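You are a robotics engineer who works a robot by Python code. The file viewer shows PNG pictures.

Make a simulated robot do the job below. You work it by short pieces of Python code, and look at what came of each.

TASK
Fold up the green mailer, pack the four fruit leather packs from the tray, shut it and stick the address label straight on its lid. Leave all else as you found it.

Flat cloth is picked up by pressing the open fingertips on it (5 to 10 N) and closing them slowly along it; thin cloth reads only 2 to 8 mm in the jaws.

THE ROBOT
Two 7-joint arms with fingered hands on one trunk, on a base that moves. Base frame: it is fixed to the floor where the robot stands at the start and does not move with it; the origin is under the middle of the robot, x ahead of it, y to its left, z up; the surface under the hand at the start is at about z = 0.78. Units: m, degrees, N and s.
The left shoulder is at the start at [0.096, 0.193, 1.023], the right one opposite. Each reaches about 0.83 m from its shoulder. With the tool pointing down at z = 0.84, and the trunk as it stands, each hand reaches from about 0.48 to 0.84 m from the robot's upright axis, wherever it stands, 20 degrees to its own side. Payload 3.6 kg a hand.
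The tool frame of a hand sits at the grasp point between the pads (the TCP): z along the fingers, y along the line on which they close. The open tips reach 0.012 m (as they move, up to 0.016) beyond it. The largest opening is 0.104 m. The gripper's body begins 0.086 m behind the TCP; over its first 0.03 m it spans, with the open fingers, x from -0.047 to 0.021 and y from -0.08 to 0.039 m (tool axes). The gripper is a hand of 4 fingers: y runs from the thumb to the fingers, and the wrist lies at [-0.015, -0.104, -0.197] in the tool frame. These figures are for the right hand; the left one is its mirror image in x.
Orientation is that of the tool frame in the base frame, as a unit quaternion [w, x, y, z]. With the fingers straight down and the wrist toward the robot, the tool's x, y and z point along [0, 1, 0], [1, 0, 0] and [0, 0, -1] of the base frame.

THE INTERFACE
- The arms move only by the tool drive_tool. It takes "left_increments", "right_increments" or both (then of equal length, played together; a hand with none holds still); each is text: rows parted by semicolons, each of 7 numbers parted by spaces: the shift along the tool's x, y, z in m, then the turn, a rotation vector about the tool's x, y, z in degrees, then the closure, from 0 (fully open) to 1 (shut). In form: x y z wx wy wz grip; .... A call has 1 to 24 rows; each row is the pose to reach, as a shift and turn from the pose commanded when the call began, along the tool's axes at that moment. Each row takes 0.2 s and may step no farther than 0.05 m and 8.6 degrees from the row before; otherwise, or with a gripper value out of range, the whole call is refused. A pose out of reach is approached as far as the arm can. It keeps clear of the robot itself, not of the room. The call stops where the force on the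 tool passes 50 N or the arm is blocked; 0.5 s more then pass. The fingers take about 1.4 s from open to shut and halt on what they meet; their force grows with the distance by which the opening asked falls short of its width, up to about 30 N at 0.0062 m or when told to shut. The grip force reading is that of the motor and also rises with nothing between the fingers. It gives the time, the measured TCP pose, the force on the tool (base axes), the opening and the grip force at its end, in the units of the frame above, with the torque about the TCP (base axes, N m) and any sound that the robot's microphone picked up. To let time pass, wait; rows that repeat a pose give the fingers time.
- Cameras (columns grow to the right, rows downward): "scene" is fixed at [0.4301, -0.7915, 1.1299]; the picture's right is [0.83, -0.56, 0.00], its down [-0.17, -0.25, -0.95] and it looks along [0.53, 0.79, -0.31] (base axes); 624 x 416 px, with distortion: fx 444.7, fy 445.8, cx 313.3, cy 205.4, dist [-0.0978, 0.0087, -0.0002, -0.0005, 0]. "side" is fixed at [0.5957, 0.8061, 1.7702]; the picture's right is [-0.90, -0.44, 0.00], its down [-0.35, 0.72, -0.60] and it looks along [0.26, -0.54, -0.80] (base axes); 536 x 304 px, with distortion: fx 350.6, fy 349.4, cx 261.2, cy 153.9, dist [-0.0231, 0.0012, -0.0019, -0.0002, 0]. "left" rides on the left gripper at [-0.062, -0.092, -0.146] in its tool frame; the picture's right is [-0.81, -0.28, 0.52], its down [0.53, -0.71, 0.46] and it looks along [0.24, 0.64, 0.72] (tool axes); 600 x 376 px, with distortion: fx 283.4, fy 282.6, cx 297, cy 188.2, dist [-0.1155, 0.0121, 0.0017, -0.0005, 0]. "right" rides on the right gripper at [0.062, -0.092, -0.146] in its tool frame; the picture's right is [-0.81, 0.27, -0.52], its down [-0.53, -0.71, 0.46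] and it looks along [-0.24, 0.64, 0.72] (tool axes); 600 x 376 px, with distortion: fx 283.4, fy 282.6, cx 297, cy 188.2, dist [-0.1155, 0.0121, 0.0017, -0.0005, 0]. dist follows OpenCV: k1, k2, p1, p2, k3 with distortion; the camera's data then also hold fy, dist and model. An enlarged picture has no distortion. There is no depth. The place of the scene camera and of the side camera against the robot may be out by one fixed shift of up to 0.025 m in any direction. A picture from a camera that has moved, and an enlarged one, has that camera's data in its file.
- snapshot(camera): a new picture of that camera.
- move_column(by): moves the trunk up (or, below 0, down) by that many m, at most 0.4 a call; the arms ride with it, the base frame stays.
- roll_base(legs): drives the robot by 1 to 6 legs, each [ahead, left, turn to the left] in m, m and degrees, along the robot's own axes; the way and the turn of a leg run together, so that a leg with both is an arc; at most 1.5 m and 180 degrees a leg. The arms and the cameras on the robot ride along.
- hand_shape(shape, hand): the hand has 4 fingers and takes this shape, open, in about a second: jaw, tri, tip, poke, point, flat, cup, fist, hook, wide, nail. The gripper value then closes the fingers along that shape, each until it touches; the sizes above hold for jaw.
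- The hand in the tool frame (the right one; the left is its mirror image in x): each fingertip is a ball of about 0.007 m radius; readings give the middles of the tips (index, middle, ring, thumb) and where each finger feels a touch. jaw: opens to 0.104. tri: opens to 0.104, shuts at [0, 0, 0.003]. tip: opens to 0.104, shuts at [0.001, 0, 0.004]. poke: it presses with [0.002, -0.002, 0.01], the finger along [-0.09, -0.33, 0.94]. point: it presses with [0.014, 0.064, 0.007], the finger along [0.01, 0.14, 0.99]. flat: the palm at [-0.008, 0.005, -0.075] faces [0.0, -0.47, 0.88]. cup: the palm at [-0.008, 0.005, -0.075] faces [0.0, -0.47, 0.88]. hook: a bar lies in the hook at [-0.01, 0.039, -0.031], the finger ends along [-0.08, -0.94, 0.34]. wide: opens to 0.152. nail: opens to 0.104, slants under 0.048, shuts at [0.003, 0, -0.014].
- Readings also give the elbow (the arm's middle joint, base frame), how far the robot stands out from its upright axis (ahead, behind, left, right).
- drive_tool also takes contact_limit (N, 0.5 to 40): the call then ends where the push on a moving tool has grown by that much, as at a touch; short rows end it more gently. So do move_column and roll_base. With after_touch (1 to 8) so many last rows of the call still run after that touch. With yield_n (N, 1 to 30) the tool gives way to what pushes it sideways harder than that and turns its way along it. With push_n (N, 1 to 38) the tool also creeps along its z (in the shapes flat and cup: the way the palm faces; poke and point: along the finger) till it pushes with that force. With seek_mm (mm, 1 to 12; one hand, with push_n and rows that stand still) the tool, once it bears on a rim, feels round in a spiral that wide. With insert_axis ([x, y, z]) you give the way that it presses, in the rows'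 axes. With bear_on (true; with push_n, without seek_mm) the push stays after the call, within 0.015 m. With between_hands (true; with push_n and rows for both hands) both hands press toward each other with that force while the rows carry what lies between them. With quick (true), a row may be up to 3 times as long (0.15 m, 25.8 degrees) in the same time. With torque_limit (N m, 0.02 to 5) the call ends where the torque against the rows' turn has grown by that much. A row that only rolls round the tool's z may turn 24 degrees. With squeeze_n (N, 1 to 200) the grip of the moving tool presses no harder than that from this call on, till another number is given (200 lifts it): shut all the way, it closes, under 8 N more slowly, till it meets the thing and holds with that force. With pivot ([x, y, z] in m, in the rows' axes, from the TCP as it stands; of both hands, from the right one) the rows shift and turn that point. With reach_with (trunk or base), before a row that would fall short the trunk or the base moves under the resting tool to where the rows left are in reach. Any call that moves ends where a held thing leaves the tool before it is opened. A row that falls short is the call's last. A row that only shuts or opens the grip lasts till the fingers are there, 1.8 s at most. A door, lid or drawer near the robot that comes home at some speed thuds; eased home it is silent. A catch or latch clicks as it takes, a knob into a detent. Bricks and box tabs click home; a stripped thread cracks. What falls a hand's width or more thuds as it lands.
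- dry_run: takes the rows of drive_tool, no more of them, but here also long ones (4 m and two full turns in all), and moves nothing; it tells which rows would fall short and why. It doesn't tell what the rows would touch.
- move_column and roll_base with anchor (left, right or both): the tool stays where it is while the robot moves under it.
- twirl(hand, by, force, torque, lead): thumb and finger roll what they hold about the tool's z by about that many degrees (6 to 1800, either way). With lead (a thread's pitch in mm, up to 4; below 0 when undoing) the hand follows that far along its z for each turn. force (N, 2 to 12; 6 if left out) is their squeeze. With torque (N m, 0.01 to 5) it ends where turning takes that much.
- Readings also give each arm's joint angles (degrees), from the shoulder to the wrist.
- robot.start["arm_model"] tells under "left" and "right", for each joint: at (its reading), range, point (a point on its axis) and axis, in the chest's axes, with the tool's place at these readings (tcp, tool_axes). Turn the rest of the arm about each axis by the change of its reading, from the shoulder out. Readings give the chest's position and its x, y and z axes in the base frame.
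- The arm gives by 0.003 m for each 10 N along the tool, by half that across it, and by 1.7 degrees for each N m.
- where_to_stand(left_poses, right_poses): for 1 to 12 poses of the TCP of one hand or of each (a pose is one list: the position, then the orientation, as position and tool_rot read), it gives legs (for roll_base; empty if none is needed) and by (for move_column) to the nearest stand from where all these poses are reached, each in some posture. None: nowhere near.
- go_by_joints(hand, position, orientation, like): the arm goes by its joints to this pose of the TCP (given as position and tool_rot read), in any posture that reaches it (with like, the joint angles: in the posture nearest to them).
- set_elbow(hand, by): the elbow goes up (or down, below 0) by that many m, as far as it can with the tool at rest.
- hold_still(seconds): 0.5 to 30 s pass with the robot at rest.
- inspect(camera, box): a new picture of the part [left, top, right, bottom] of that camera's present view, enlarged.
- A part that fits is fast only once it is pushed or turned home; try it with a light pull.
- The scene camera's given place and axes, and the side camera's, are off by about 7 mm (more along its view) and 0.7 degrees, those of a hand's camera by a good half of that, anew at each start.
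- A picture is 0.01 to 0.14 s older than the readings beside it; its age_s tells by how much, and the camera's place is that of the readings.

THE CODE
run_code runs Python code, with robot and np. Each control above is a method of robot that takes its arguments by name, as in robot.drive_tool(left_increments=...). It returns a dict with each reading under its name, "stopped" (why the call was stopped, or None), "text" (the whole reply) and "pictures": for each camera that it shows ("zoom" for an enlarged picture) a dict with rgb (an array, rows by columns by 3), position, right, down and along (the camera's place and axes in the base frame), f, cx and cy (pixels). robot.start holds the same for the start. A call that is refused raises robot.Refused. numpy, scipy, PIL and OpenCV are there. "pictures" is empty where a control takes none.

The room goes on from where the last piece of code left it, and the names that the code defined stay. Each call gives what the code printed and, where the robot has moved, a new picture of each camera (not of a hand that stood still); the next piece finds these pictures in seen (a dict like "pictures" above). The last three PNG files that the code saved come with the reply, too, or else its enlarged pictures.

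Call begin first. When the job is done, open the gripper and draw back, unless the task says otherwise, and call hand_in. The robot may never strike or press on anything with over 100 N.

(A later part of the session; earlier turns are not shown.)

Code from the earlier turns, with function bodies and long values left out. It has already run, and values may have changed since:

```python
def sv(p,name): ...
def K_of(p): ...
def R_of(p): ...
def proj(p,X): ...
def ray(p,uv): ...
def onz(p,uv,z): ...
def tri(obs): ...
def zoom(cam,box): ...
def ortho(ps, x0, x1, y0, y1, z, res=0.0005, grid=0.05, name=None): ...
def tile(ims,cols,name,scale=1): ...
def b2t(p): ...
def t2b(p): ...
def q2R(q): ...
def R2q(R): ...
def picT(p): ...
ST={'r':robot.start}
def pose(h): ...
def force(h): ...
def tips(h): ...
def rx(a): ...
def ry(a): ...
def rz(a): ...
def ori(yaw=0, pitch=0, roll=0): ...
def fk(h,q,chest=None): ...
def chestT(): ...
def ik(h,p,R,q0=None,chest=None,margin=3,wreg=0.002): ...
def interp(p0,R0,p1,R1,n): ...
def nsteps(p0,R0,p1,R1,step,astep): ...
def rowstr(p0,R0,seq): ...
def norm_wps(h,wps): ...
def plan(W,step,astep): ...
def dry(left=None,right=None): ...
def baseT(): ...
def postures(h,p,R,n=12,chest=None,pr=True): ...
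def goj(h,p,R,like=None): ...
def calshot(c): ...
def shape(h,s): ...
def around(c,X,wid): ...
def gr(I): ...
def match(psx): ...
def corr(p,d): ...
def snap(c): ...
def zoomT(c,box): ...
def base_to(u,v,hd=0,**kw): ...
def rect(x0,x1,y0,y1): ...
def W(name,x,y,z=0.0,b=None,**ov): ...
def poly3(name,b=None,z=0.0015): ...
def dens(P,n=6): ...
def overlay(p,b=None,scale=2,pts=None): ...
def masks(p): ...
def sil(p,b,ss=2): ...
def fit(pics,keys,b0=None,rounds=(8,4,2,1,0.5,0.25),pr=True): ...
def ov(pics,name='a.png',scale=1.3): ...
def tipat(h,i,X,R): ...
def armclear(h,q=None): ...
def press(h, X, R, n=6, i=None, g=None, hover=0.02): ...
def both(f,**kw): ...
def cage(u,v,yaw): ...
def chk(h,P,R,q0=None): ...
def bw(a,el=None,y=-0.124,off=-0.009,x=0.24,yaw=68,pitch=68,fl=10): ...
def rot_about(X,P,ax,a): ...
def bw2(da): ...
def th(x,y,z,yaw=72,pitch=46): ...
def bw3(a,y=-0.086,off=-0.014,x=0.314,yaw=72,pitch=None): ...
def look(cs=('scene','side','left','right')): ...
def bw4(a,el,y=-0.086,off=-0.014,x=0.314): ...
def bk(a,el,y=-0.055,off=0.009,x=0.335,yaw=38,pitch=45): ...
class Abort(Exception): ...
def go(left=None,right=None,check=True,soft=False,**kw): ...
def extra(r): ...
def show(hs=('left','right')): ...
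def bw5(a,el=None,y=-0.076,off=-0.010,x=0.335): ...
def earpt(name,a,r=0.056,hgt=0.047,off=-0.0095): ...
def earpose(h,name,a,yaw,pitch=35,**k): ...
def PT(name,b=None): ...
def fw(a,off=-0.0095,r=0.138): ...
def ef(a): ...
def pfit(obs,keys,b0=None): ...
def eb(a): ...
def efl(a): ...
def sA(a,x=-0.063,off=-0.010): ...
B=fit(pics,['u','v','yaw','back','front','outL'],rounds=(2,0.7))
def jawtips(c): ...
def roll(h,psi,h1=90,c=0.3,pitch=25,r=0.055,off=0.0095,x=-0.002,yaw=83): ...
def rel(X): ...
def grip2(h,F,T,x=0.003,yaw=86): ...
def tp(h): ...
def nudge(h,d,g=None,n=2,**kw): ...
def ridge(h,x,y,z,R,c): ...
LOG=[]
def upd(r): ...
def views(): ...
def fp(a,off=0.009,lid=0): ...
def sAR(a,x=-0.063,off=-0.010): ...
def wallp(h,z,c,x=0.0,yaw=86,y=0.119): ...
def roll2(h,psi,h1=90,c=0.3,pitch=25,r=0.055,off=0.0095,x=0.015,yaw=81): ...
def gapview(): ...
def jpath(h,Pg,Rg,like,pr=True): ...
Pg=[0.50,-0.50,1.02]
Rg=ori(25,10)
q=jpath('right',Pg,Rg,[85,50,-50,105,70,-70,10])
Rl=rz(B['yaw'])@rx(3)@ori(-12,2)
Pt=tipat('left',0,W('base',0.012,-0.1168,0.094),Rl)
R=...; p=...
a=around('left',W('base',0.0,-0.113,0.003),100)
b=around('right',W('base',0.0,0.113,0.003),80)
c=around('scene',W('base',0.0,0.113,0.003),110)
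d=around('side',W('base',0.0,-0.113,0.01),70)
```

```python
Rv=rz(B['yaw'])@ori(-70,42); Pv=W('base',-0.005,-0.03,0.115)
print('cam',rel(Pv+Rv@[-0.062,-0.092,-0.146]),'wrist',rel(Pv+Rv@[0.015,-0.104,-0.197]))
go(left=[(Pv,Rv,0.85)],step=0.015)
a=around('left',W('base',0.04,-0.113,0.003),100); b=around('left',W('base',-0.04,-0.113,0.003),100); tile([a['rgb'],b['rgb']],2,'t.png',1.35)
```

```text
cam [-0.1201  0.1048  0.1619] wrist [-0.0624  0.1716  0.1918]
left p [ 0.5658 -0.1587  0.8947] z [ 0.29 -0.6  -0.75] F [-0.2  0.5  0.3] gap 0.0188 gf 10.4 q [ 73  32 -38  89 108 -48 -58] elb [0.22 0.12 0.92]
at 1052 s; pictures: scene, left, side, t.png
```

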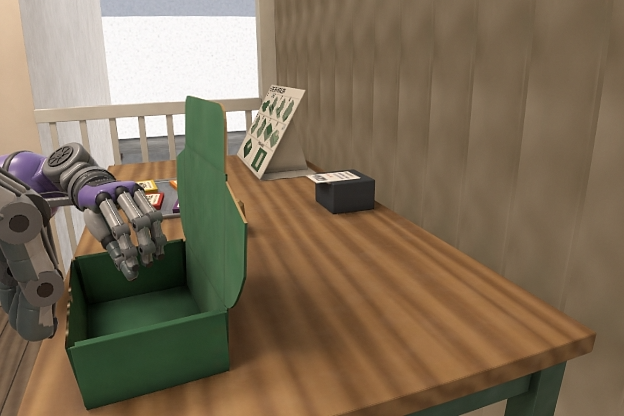

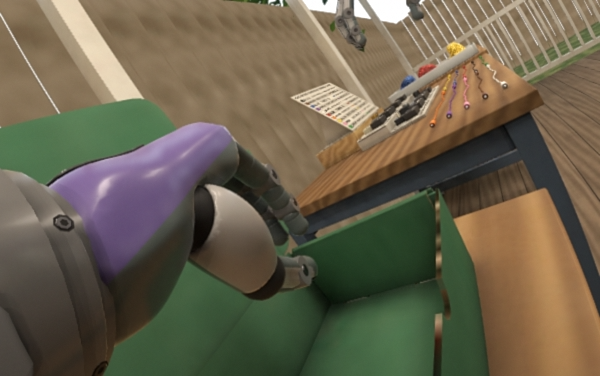

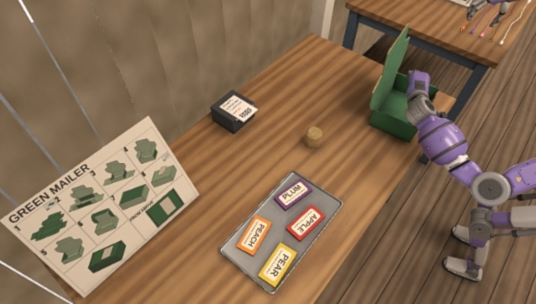

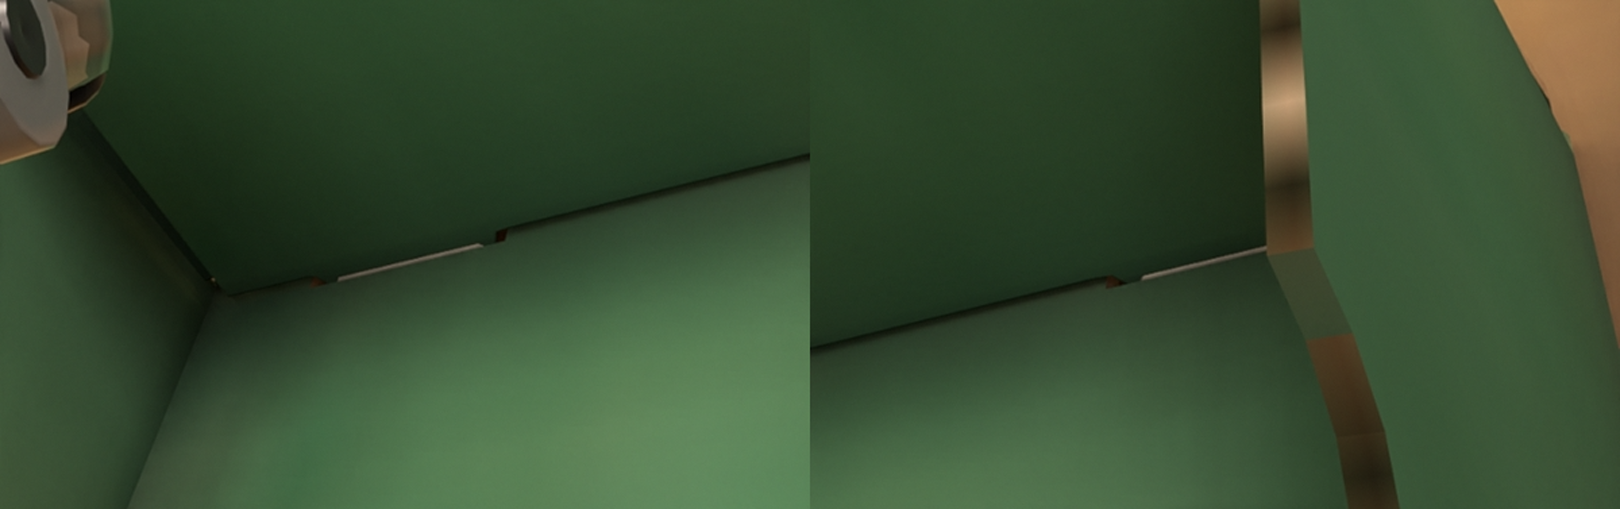

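```python
go(left=[(W('base',-0.015,-0.07,0.135),Rl,0.5)],step=0.015,quiet=True)
go(left=[(W('base',-0.02,-0.10,0.125),Rl,0.5)]*3,step=0.015,quiet=True)
Pt=tipat('left',0,W('base',0.008,-0.1135,0.094),Rl)
go(left=[(Pt,Rl)]*2,step=0.008,quiet=True); tp('left')
go(left=[(Pt+[0,0,-0.009],Rl)],step=0.002,contact_limit=3); tp('left')
for i in range(9):
    p,R=pose('left'); y=rel(tips('left')[0])[1]
    go(left=[(p+[0,np.clip(-0.1138-y,-0.001,0.001),-0.0035],R)]*2,step=0.002); tp('left')
    if force('left')[2]>36 or rel(tips('left')[0])[2]<0.082: break
a=around('side',W('base',0.0,-0.113,0.01),60); b=around('left',W('base',-0.03,-0.117,0.08),130); tile([a['rgb'],b['rgb']],2,'t.png',1.3)
```

```text
tips [0.0082, -0.1139, 0.0936] [0.0117, -0.0976, 0.0942] [0.0151, -0.0818, 0.1001] [-0.057, -0.0947, 0.0937]
   STOPPED stopped in row 5 (left hand): the force on the tool changed by as much as was asked; the commanded pose now lies on the row's line, as far along as the tool got
left p [ 0.5546 -0.2334  0.8728] z [ 0.03  0.04 -1.  ] F [0.4 0.1 0.8] gap 0.0513 gf 0.1 q [ 93  11 -63 100  29 -94  53] elb [0.32 0.02 0.97] {'i': [-0.009, 0.036, 0.012]}
tips [0.0074, -0.1139, 0.0893] [0.0107, -0.0975, 0.0897] [0.014, -0.0816, 0.0954] [-0.0579, -0.0953, 0.0893]
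left p [ 0.5557 -0.2332  0.8719] z [ 0.04  0.04 -1.  ] F [-0.2 -1.   6. ] gap 0.052 gf 0.0 q [ 93  11 -63 100  29 -93  53] elb [0.32 0.02 0.97] {'i': [-0.01, 0.034, 0.012]}
tips [0.0076, -0.1142, 0.0888] [0.012, -0.0976, 0.089] [0.0152, -0.0816, 0.0947] [-0.0567, -0.0952, 0.0881]
left p [ 0.5571 -0.235   0.8713] z [ 0.04  0.04 -1.  ] F [-0.5  0.4 10. ] gap 0.0519 gf 0.0 q [ 93  11 -63 100  28 -93  53] elb [0.32 0.03 0.96] {'i': [-0.008, 0.034, 0.011]}
tips [0.0088, -0.1162, 0.0883] [0.0132, -0.0996, 0.0885] [0.0164, -0.0836, 0.0942] [-0.0555, -0.0971, 0.0874]
left p [ 0.5555 -0.2319  0.871 ] z [ 0.05  0.03 -1.  ] F [-2.6  0.3 14.5] gap 0.0521 gf 0.1 q [ 93  12 -63 101  28 -93  53] elb [0.32 0.03 0.96] {'i': [-0.009, 0.034, 0.012]}
tips [0.0076, -0.1129, 0.0884] [0.0119, -0.0964, 0.0885] [0.0151, -0.0804, 0.0941] [-0.0567, -0.0938, 0.0867]
left p [ 0.5548 -0.2339  0.8696] z [ 0.06  0.03 -1.  ] F [-3.3  0.9 19.9] gap 0.0521 gf 0.0 q [ 92  12 -63 101  27 -92  53] elb [0.31 0.03 0.96] {'i': [-0.008, 0.034, 0.011]}
tips [0.0066, -0.1148, 0.0872] [0.011, -0.0982, 0.0874] [0.0141, -0.0822, 0.093] [-0.0576, -0.0957, 0.0851]
left p [ 0.555  -0.2335  0.8693] z [ 0.06  0.03 -1.  ] F [-4.  -0.1 24.1] gap 0.0517 gf 0.0 q [ 92  12 -63 101  27 -92  53] elb [0.32 0.03 0.96] {'i': [-0.009, 0.034, 0.011]}
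tips [0.0069, -0.1145, 0.0872] [0.0113, -0.0979, 0.0873] [0.0144, -0.0819, 0.0929] [-0.0573, -0.0953, 0.0845]
left p [ 0.5555 -0.2329  0.8696] z [ 0.08  0.02 -1.  ] F [-5.8 -0.4 31. ] gap 0.0517 gf 0.0 q [ 92  12 -63 102  26 -91  53] elb [0.31 0.03 0.96] {'i': [-0.007, 0.034, 0.011]}
tips [0.0062, -0.1148, 0.0876] [0.0118, -0.0975, 0.0881] [0.015, -0.0815, 0.0935] [-0.0567, -0.0946, 0.0843]
left p [ 0.5537 -0.2338  0.8701] z [ 0.08  0.02 -1.  ] F [-7.9 -0.6 35.8] gap 0.0509 gf 0.1 q [ 92  13 -63 102  26 -91  53] elb [0.31 0.03 0.96] {'i': [-0.008, 0.035, 0.012]}
tips [0.0064, -0.1158, 0.0877] [0.01, -0.0984, 0.0887] [0.0132, -0.0823, 0.0941] [-0.0585, -0.0953, 0.0846]
left p [ 0.5544 -0.2331  0.8694] z [ 0.09  0.01 -1.  ] F [-8.3 -1.1 39.6] gap 0.0524 gf 0.1 q [ 91  13 -63 102  25 -90  53] elb [0.31 0.03 0.96] {'i': [-0.008, 0.034, 0.013]}
tips [0.0072, -0.1148, 0.0879] [0.0108, -0.0978, 0.0883] [0.0139, -0.0817, 0.0937] [-0.0577, -0.0947, 0.0835]
at 1065 s; pictures: scene, right, left, side, t.png
```

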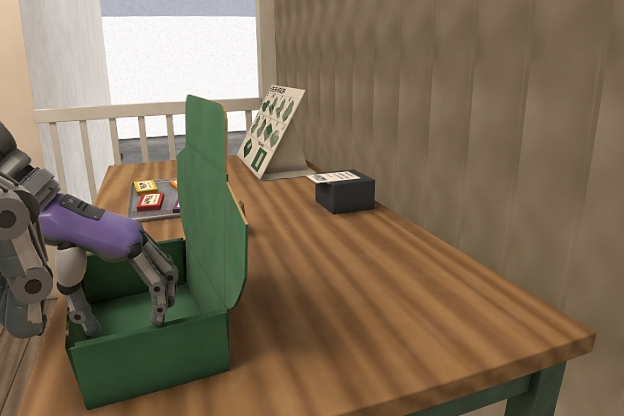

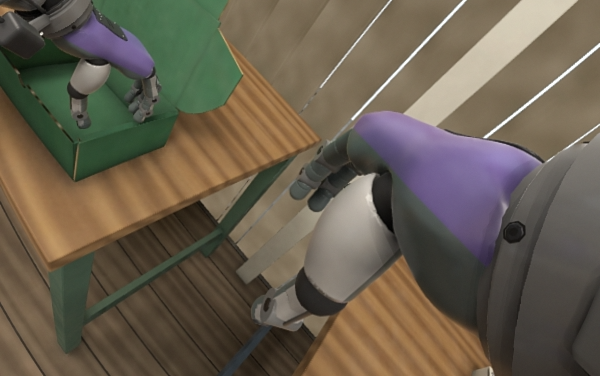

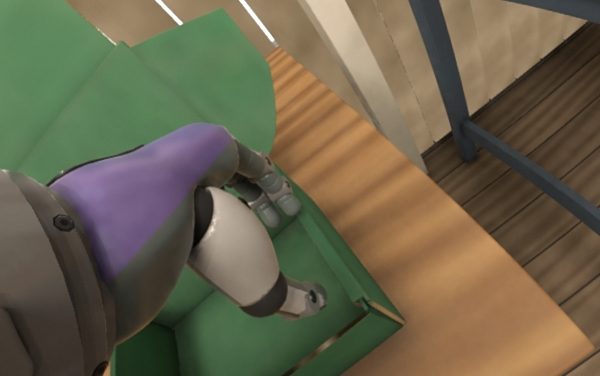

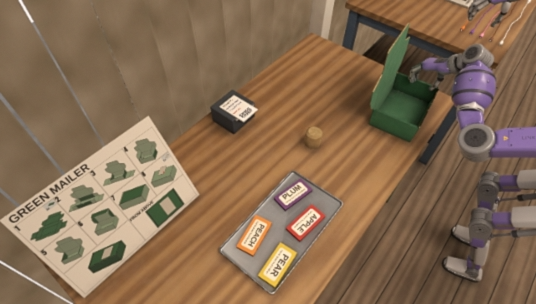

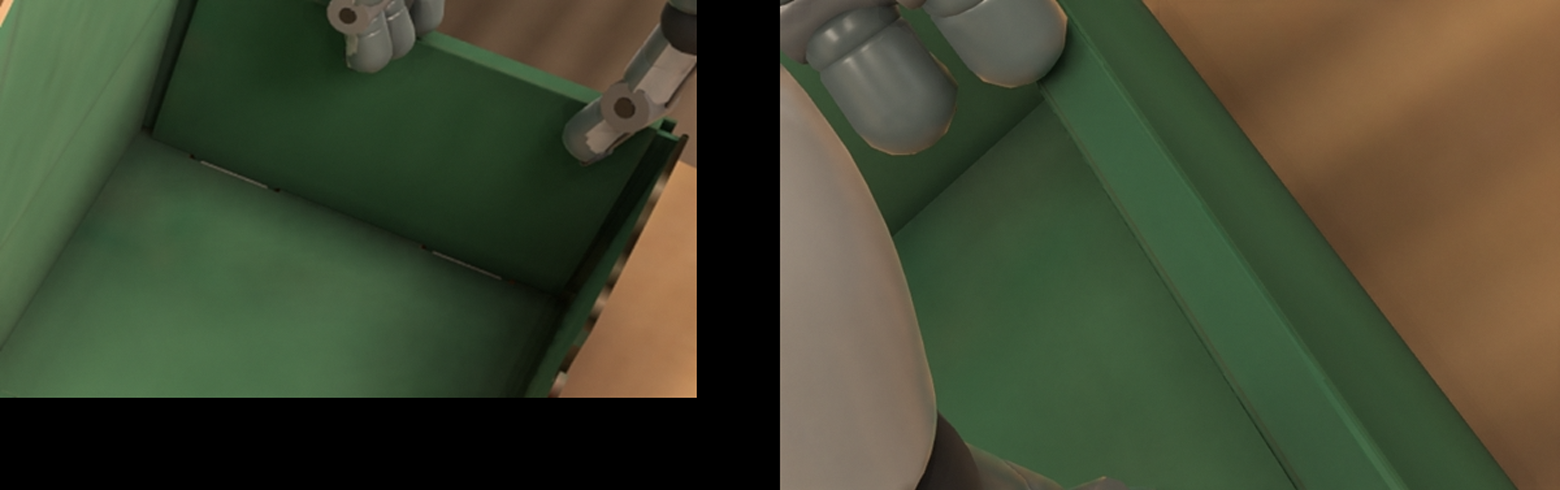

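```python
for i in range(3):
    p,R=pose('left'); go(left=[(p+[0,0,0.012],R)],step=0.004,quiet=True,soft=True)
Rp=rz(B['yaw'])@ori(-84,0)
def pw(z,c): return (W('base',-0.002,-0.118,z)-Rp@np.array([0.006,0,0.0035]),Rp,c)
go(left=[(pose('left')[0]+[0,0,0.015],Rl,0.55),pw(0.112,0.62)],step=0.012)
go(left=[pw(0.058,0.62)],step=0.008); go(left=[pw(0.058,1.0)]*7,squeeze_n=22); tp('left')
for i in range(4):
    nudge('left',[0,0,-0.004],n=2); tp('left')
    if 'click' in LOG[-1] and i>0 or force('left')[2]>28: break
a=around('side',W('base',0.0,-0.113,0.01),60); b=around('left',W('base',-0.04,-0.113,0.003),110); tile([a['rgb'],b['rgb']],2,'t.png',1.3)
```

```text
SHORT
left p [ 0.5721 -0.2483  0.8959] z [ 0.01 -0.   -1.  ] F [ 0.2  0.6 -0.7] gap 0.0407 gf 0.0 q [101   9 -54  71  80 -80 -36] elb [0.34 0.01 1.01] 
left p [ 0.5719 -0.2498  0.8416] z [-0.  0. -1.] F [-0.1 -0.2  0.3] gap 0.0402 gf 0.0 q [ 97   9 -57  68  78 -76 -39] elb [0.33 0.01 0.99] 
left p [ 0.5738 -0.2477  0.8417] z [ 0.  0. -1.] F [-0.8 -0.6  0.8] gap 0.0056 gf 19.6 q [ 97   9 -57  69  78 -75 -40] elb [0.33 0.02 0.98] {'i': [-0.007, 0.001, 0.005], 't': [-0.0, -0.008, 0.003]}
tips [-0.0122, -0.1254, 0.0567] [0.0055, -0.1259, 0.0571] [0.0231, -0.1266, 0.06] [-0.0086, -0.1034, 0.0578]
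left p [ 0.5723 -0.2473  0.842 ] z [ 0.01 -0.   -1.  ] F [-0.5 -0.   4. ] gap 0.0022 gf 21.9 q [ 97   9 -57  69  78 -75 -40] elb [0.33 0.02 0.99] {'i': [-0.003, 0.003, 0.003], 'm': [0.012, 0.003, 0.004], 'r': [0.027, 0.004, -0.0], 't': [0.001, -0.008, 0.004]}
tips [-0.01, -0.1254, 0.0584] [0.0041, -0.1243, 0.0574] [0.0195, -0.1242, 0.0617] [-0.0087, -0.1057, 0.0587]
left p [ 0.5721 -0.2474  0.8416] z [ 0.01 -0.   -1.  ] F [-1.9 -0.9 10.5] gap 0.0023 gf 22.3 q [ 96   9 -57  69  78 -75 -40] elb [0.33 0.02 0.98] {'i': [-0.002, 0.003, 0.003], 'm': [0.012, 0.004, 0.004], 'r': [0.027, 0.004, 0.0], 't': [0.0, -0.007, 0.003]}
tips [-0.0094, -0.1245, 0.058] [0.0039, -0.1243, 0.057] [0.0193, -0.1242, 0.0614] [-0.0076, -0.1058, 0.0585]
left p [ 0.5722 -0.2473  0.8402] z [ 0.01 -0.01 -1.  ] F [-2.8  1.9 16.8] gap 0.0029 gf 21.9 q [ 96   9 -57  69  78 -75 -40] elb [0.33 0.01 0.98] {'i': [-0.001, 0.004, 0.003], 'm': [0.01, 0.003, 0.004], 'r': [0.028, 0.004, 0.001], 't': [0.001, -0.007, 0.003]}
tips [-0.0093, -0.1245, 0.0566] [0.0039, -0.1251, 0.0562] [0.0194, -0.1242, 0.06] [-0.0077, -0.1068, 0.0565]
left p [ 0.5722 -0.2475  0.8397] z [ 0.02 -0.   -1.  ] F [-4.1  3.1 23.8] gap 0.0032 gf 22.4 q [ 96   9 -57  69  78 -75 -40] elb [0.33 0.01 0.98] {'i': [-0.002, 0.003, 0.003], 'm': [0.01, 0.003, 0.004], 'r': [0.029, 0.004, -0.0], 't': [0.001, -0.007, 0.003]}
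tips [-0.0089, -0.1241, 0.0558] [0.004, -0.1253, 0.0557] [0.0205, -0.1241, 0.0601] [-0.0076, -0.107, 0.056]
at 1079 s; pictures: scene, left, side, t.png
```

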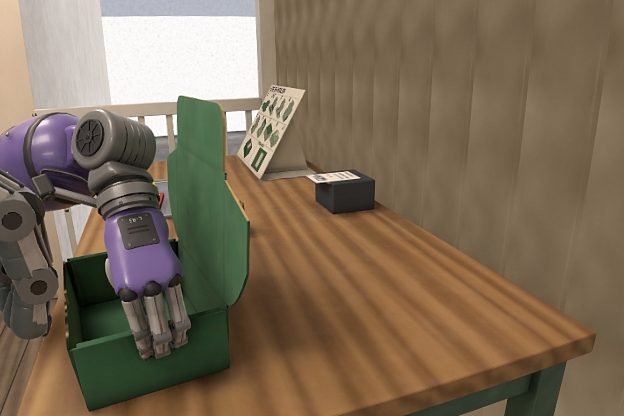

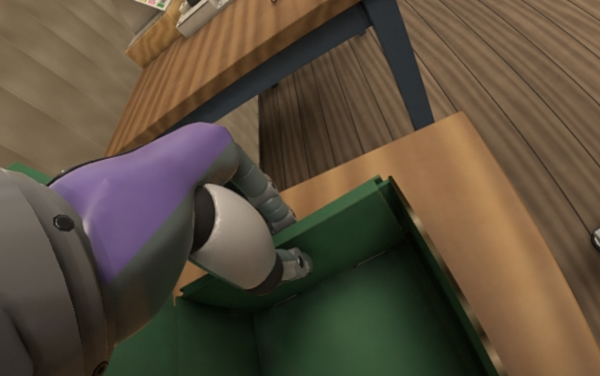

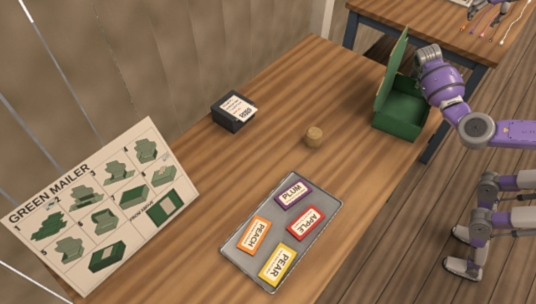

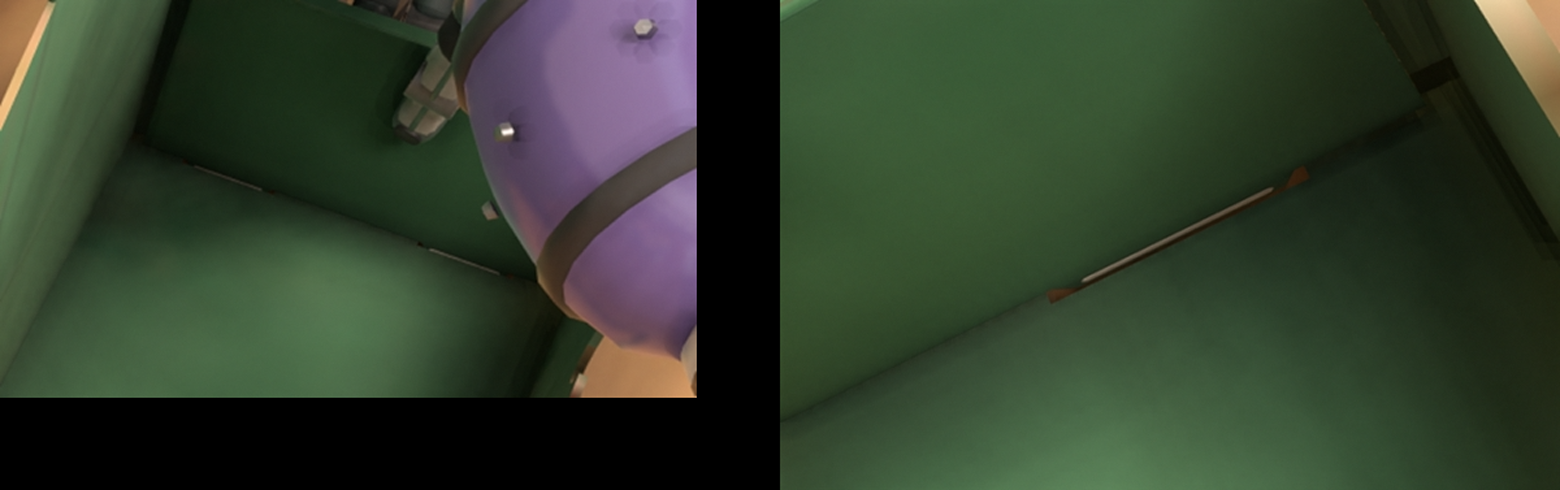

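```python
ims=[]
p,R=pose('left'); go(left=[(p+[0,0,-0.001],R@rx(-6),1.0)]*3,soft=True,step=0.002,astep=2); ims.append(around('left',W('base',-0.04,-0.113,0.003),100)['rgb'])
nudge('left',[0,0,0],g=1.0,n=3,squeeze_n=8); ims.append(around('left',W('base',-0.04,-0.113,0.003),100)['rgb'])
nudge('left',[0,0,0],g=0.8,n=3); ims.append(around('left',W('base',-0.04,-0.113,0.003),100)['rgb'])
ims.append(around('side',W('base',0.0,-0.113,0.01),60)['rgb']); tile(ims,2,'t.png',1.3)
```

```text
left p [ 0.5728 -0.2472  0.8407] z [ 0.03 -0.1  -0.99] F [-3.7  3.8 23.5] gap 0.0028 gf 21.8 q [ 93  11 -54  71  81 -72 -43] elb [0.32 0.03 0.97] {'i': [-0.002, 0.003, 0.003], 'm': [0.01, 0.004, 0.004], 'r': [0.029, 0.005, -0.001], 't': [0.001, -0.007, 0.003]}
left p [ 0.5726 -0.2467  0.8341] z [ 0.03 -0.1  -0.99] F [-1.2  2.  14.3] gap 0.0045 gf 8.9 q [ 93  11 -54  71  80 -71 -44] elb [0.32 0.03 0.97] {'i': [-0.005, 0.002, 0.003], 'm': [0.012, 0.003, 0.004], 'r': [0.028, 0.004, 0.0], 't': [0.001, -0.007, 0.003]}
left p [ 0.5746 -0.2467  0.8354] z [ 0.03 -0.1  -0.99] F [ 0.8 -0.4  0.3] gap 0.0205 gf 0.0 q [ 93  11 -54  71  80 -71 -43] elb [0.32 0.03 0.97]
at 1083 s; pictures: scene, left, side, t.png
```

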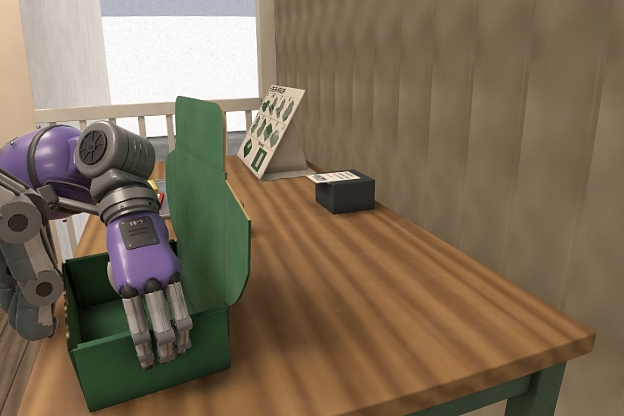

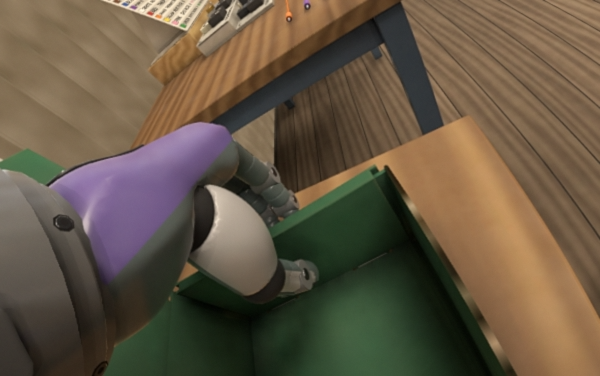

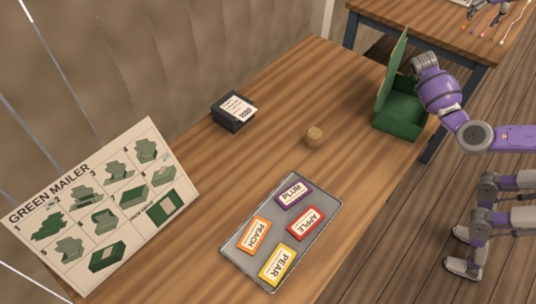

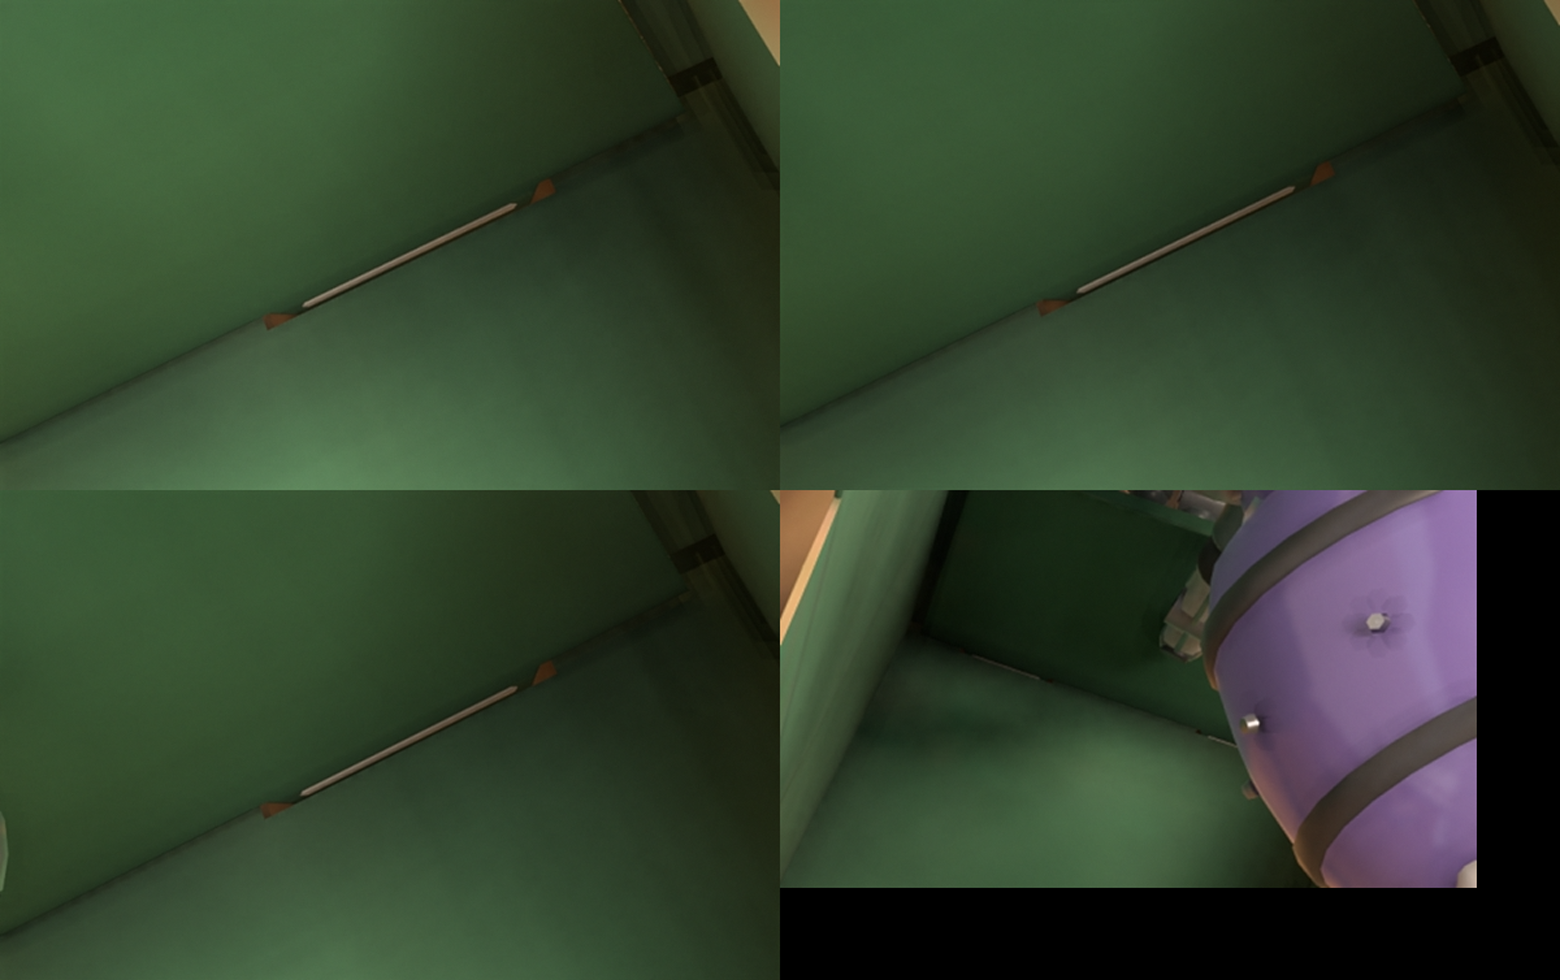

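```python
p,R=pose('left'); go(left=[(p+[0,0,0.075],R,0.7)],step=0.01,soft=True)
V=views(); B.update(fit(V,['u','v','yaw']))
Rl=rz(B['yaw'])@ori(-5,12); ims=[]
for s in (-1,1):
    Pc=W('base',-0.145,s*0.1175,0.19)   # camera place
    go(left=[(Pc-Rl@np.array([-0.062,-0.092,-0.146])+[0,0,0.05],Rl,0.8)],step=0.015); tp('left')
    ims.append(around('left',W('base',-0.074,s*0.1175,0.075),70)['rgb'])
tile(ims,2,'t.png',1.35)
```

```text
left p [ 0.5737 -0.246   0.9005] z [ 0.03 -0.1  -0.99] F [-0.  -0.4  0.3] gap 0.0309 gf 0.1 q [ 98  11 -52  73  82 -77 -38] elb [0.34 0.03 0.99] 
fit {'u': 0.562, 'v': -0.1293, 'yaw': 9.6} 10796
left p [ 0.553  -0.1986  0.8979] z [ 0.21  0.02 -0.98] F [ 0.4  0.3 -0.3] gap 0.0225 gf 0.1 q [ 87  14 -58 111  14 -99  58] elb [0.3  0.04 0.94] 
tips [-0.0039, -0.0738, 0.1167] [-0.0006, -0.058, 0.1177] [-0.0006, -0.0407, 0.1211] [-0.0375, -0.0652, 0.1106]
left p [0.516  0.0342 0.8958] z [ 0.21  0.02 -0.98] F [0.2 0.  0.2] gap 0.0223 gf 0.0 q [ 73  54 -38 123  36 -77  46] elb [0.15 0.21 0.97] 
tips [-0.0015, 0.1619, 0.1146] [0.0018, 0.1777, 0.1156] [0.0018, 0.1949, 0.119] [-0.0352, 0.1705, 0.1084]
at 1092 s; pictures: scene, left, side, t.png
```

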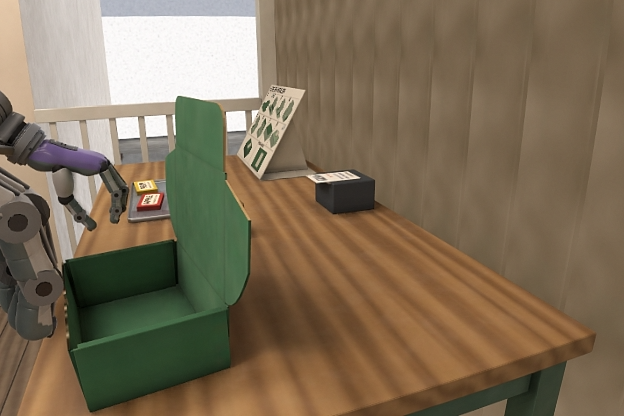

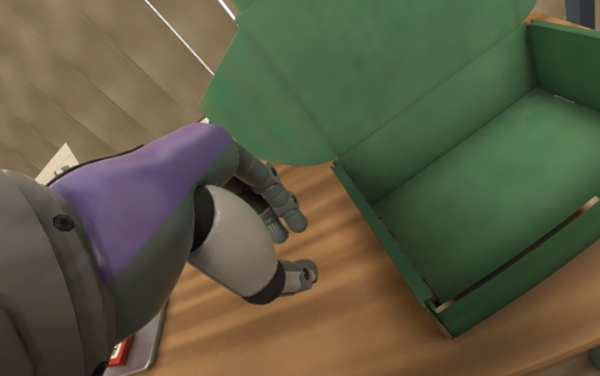

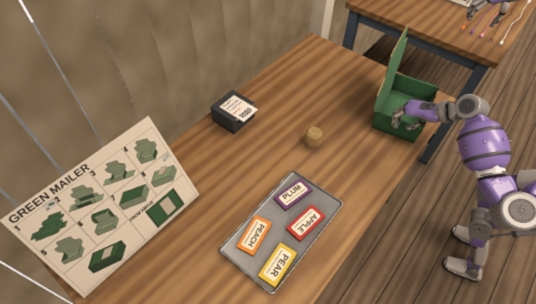

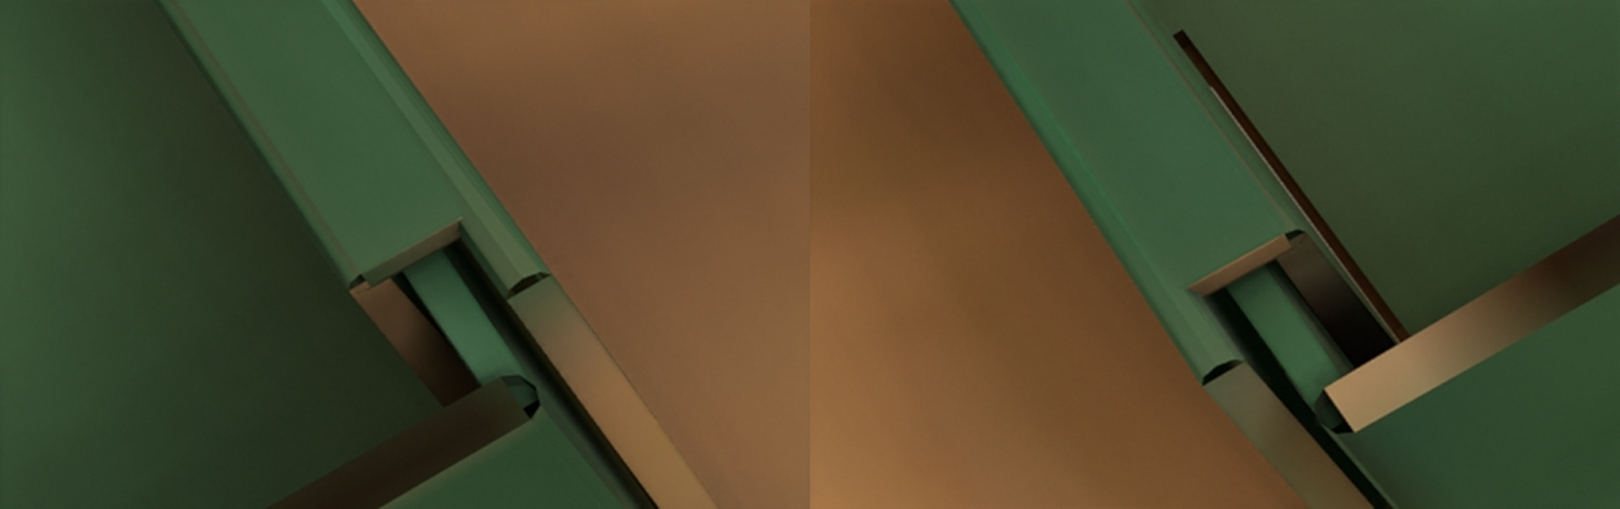

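```python
Rp=rz(B['yaw'])@ori(-86,-3)
go(left=[(W('base',-0.02,0.0,0.125),rz(B['yaw'])@ori(-50,3),0.62),pw(0.112,0.62)],step=0.015,quiet=True)
go(left=[pw(0.052,0.62)],step=0.008,quiet=True); go(left=[pw(0.052,1.0)]*8,squeeze_n=24); tp('left')
ims=[around('left',W('base',-0.04,-0.113,0.003),100)['rgb']]
nudge('left',[0,0,0.004],n=2)
for i in range(3):
    p,R=pose('left'); go(left=[(p,R@rx(-4.5),1.0)]*2,soft=True,step=0.002,astep=2)
    ims.append(around('left',W('base',-0.04,-0.113,0.006),100)['rgb'])
    if 'click' in LOG[-1]: break
tile(ims,2,'t.png',1.3)
```

```text
left p [ 0.5731 -0.2483  0.8362] z [-0.01  0.05 -1.  ] F [ 0.2  0.1 -0.5] gap 0.0064 gf 23.8 q [ 97   8 -58  68  75 -76 -37] elb [0.33 0.01 0.98] {'i': [-0.006, -0.0, 0.004], 'm': [0.011, 0.001, 0.004], 'r': [0.027, 0.002, 0.0], 't': [0.0, -0.008, 0.002]}
tips [-0.0154, -0.1248, 0.0518] [0.0024, -0.1243, 0.0511] [0.0184, -0.1257, 0.0557] [-0.0094, -0.1044, 0.0555]
left p [ 0.5736 -0.2476  0.8412] z [-0.01  0.05 -1.  ] F [-0.4 -0.4 -0.8] gap 0.0031 gf 24.3 q [ 97   8 -58  68  75 -77 -36] elb [0.33 0.01 0.99] {'i': [-0.005, 0.002, 0.002], 'm': [0.011, -0.0, 0.003], 't': [-0.0, -0.009, 0.002]}
left p [ 0.5738 -0.2477  0.841 ] z [ 0.01 -0.03 -1.  ] F [-0.3  0.9 -0.3] gap 0.0031 gf 24.2 q [ 95  10 -55  70  77 -74 -39] elb [0.32 0.02 0.98] {'i': [-0.005, 0.002, 0.002], 'm': [0.011, -0.0, 0.004], 'r': [0.028, -0.002, -0.001], 't': [0.001, -0.007, 0.001]}
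left p [ 0.5738 -0.2476  0.8409] z [ 0.03 -0.1  -0.99] F [-0.3 -0.1  0.7] gap 0.0027 gf 24.1 q [ 93  11 -53  72  79 -72 -41] elb [0.32 0.03 0.97] {'i': [-0.004, 0.002, 0.003], 'm': [0.011, 0.0, 0.004], 'r': [0.027, -0.002, -0.002], 't': [0.0, -0.008, 0.002]}
left p [ 0.5736 -0.2477  0.841 ] z [ 0.04 -0.17 -0.98] F [-0.1 -0.2 -0.2] gap 0.0027 gf 24.7 q [ 90  12 -51  73  81 -70 -44] elb [0.31 0.03 0.96] {'i': [-0.005, 0.004, 0.003], 'm': [0.011, 0.001, 0.004], 'r': [0.026, -0.001, -0.002], 't': [0.001, -0.008, 0.003]}
at 1105 s; pictures: scene, left, side, t.png
```

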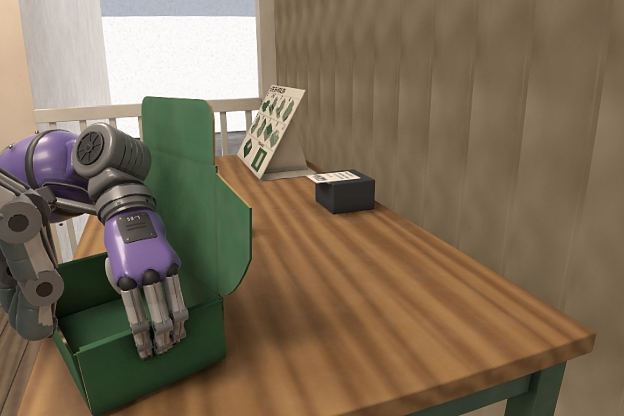

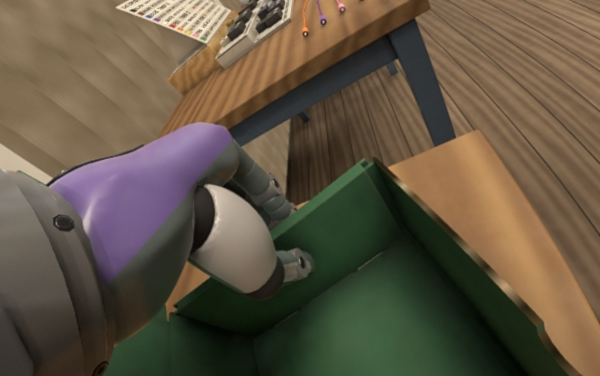

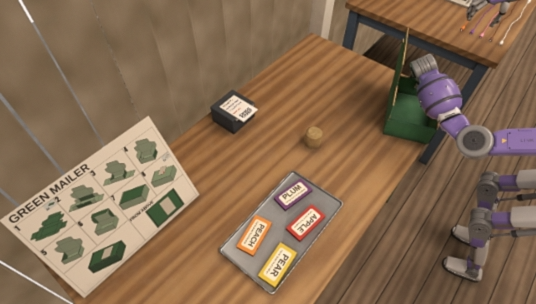

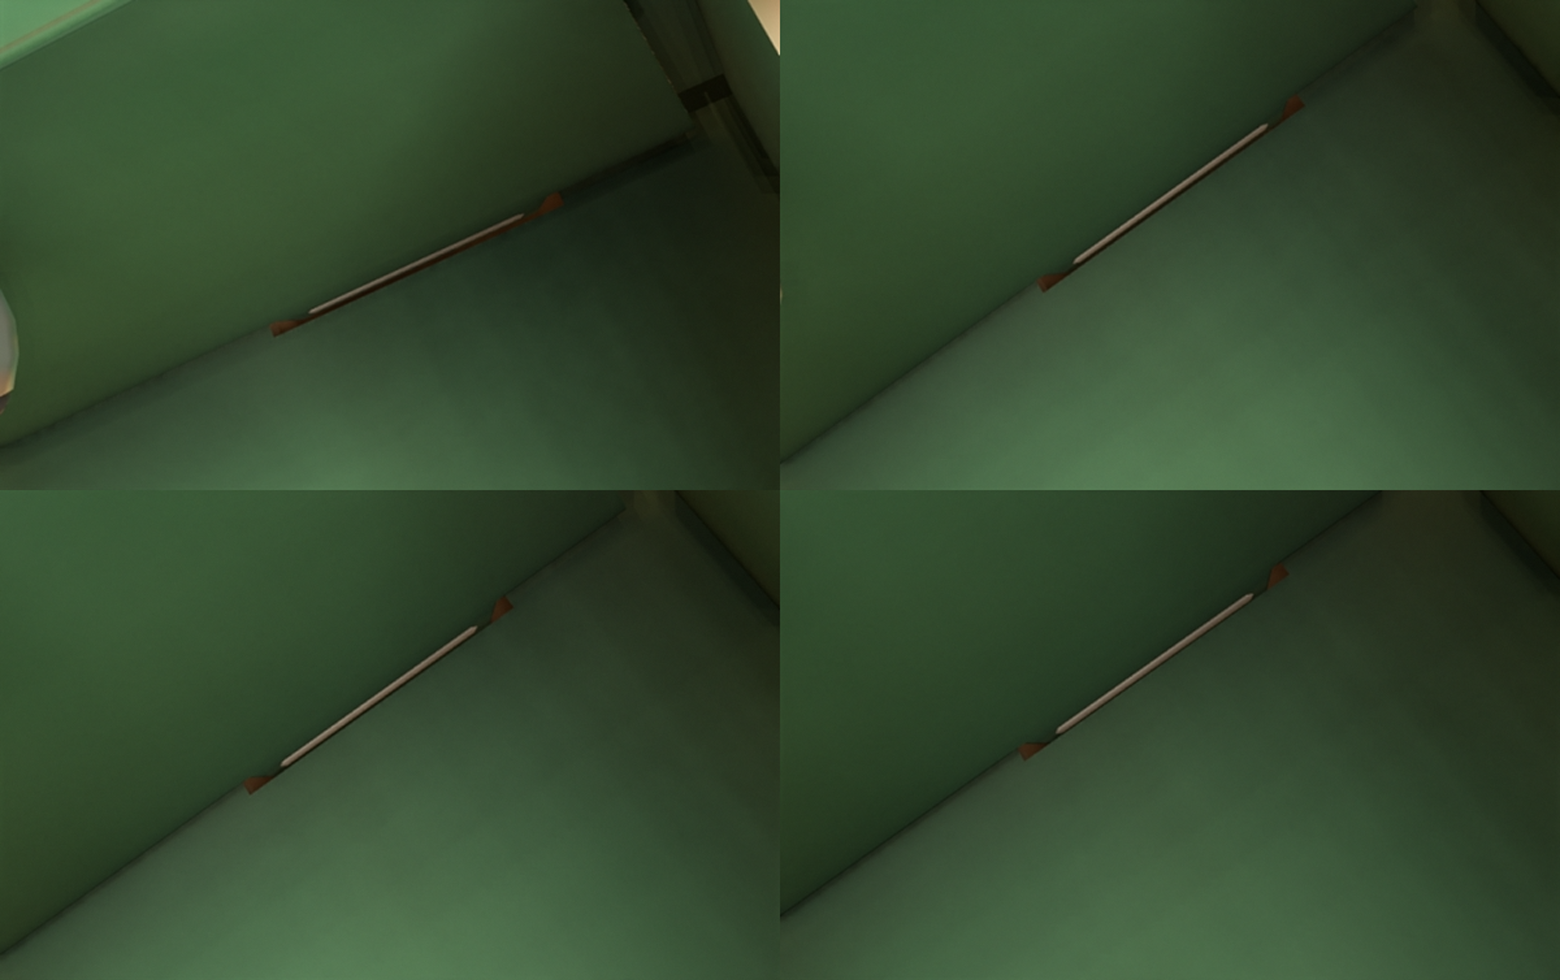

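```python
go(left=[pw(0.051,1.0)]*2,step=0.002,astep=3,soft=True)
go(left=[pw(0.051,1.0)]*3,squeeze_n=4,soft=True,quiet=True)
go(left=[pw(0.051,0.68)]*3,squeeze_n=200,soft=True,quiet=True)
p,R=pose('left'); go(left=[(p+[0,0,0.075],R,0.65)],step=0.01,soft=True)
go(left=[(np.array([0.50,-0.06,0.97]),rz(B['yaw'])@ori(-35,3),0.2)],step=0.02)
V=views(); B.update(fit(V,['u','v','yaw'])); B.update(fit(V,['u','v','yaw','front','back','lid'])); 
a=around('left',W('base',0.0,-0.113,0.003),100); c=around('scene',W('base',0.0,0.113,0.003),110)
tile([overlay(V[0],scale=1.2),overlay(V[3],scale=1.2),a['rgb'],c['rgb']],2,'t.png')
```

```text
left p [ 0.5745 -0.2492  0.8358] z [-0.01  0.04 -1.  ] F [0.2 0.  3.9] gap 0.0026 gf 24.1 q [ 96   8 -57  68  75 -76 -37] elb [0.33 0.01 0.98] {'i': [-0.004, 0.002, 0.003], 'm': [0.012, 0.0, 0.004], 'r': [0.027, -0.001, -0.002], 't': [0.001, -0.009, 0.003]}
left p [ 0.5731 -0.2471  0.9067] z [-0.02  0.05 -1.  ] F [-0.3  0.  -0.5] gap 0.0359 gf 0.0 q [104   8 -55  70  79 -83 -33] elb [0.34 0.01 1.02] 
left p [ 0.4988 -0.0602  0.9714] z [ 0.04 -0.02 -1.  ] F [ 0.1 -0.7 -0.4] gap 0.0845 gf 0.0 q [ 94  44 -42 117  65 -86  24] elb [0.23 0.18 1.01] 
fit {'u': 0.5408, 'v': -0.1298, 'yaw': 20.2} 7748
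fit {'u': 0.5403, 'v': -0.13, 'yaw': 20.0, 'front': 88.0, 'back': 88, 'lid': -1.9} 7598
at 1113 s; pictures: scene, left, side, t.png
```

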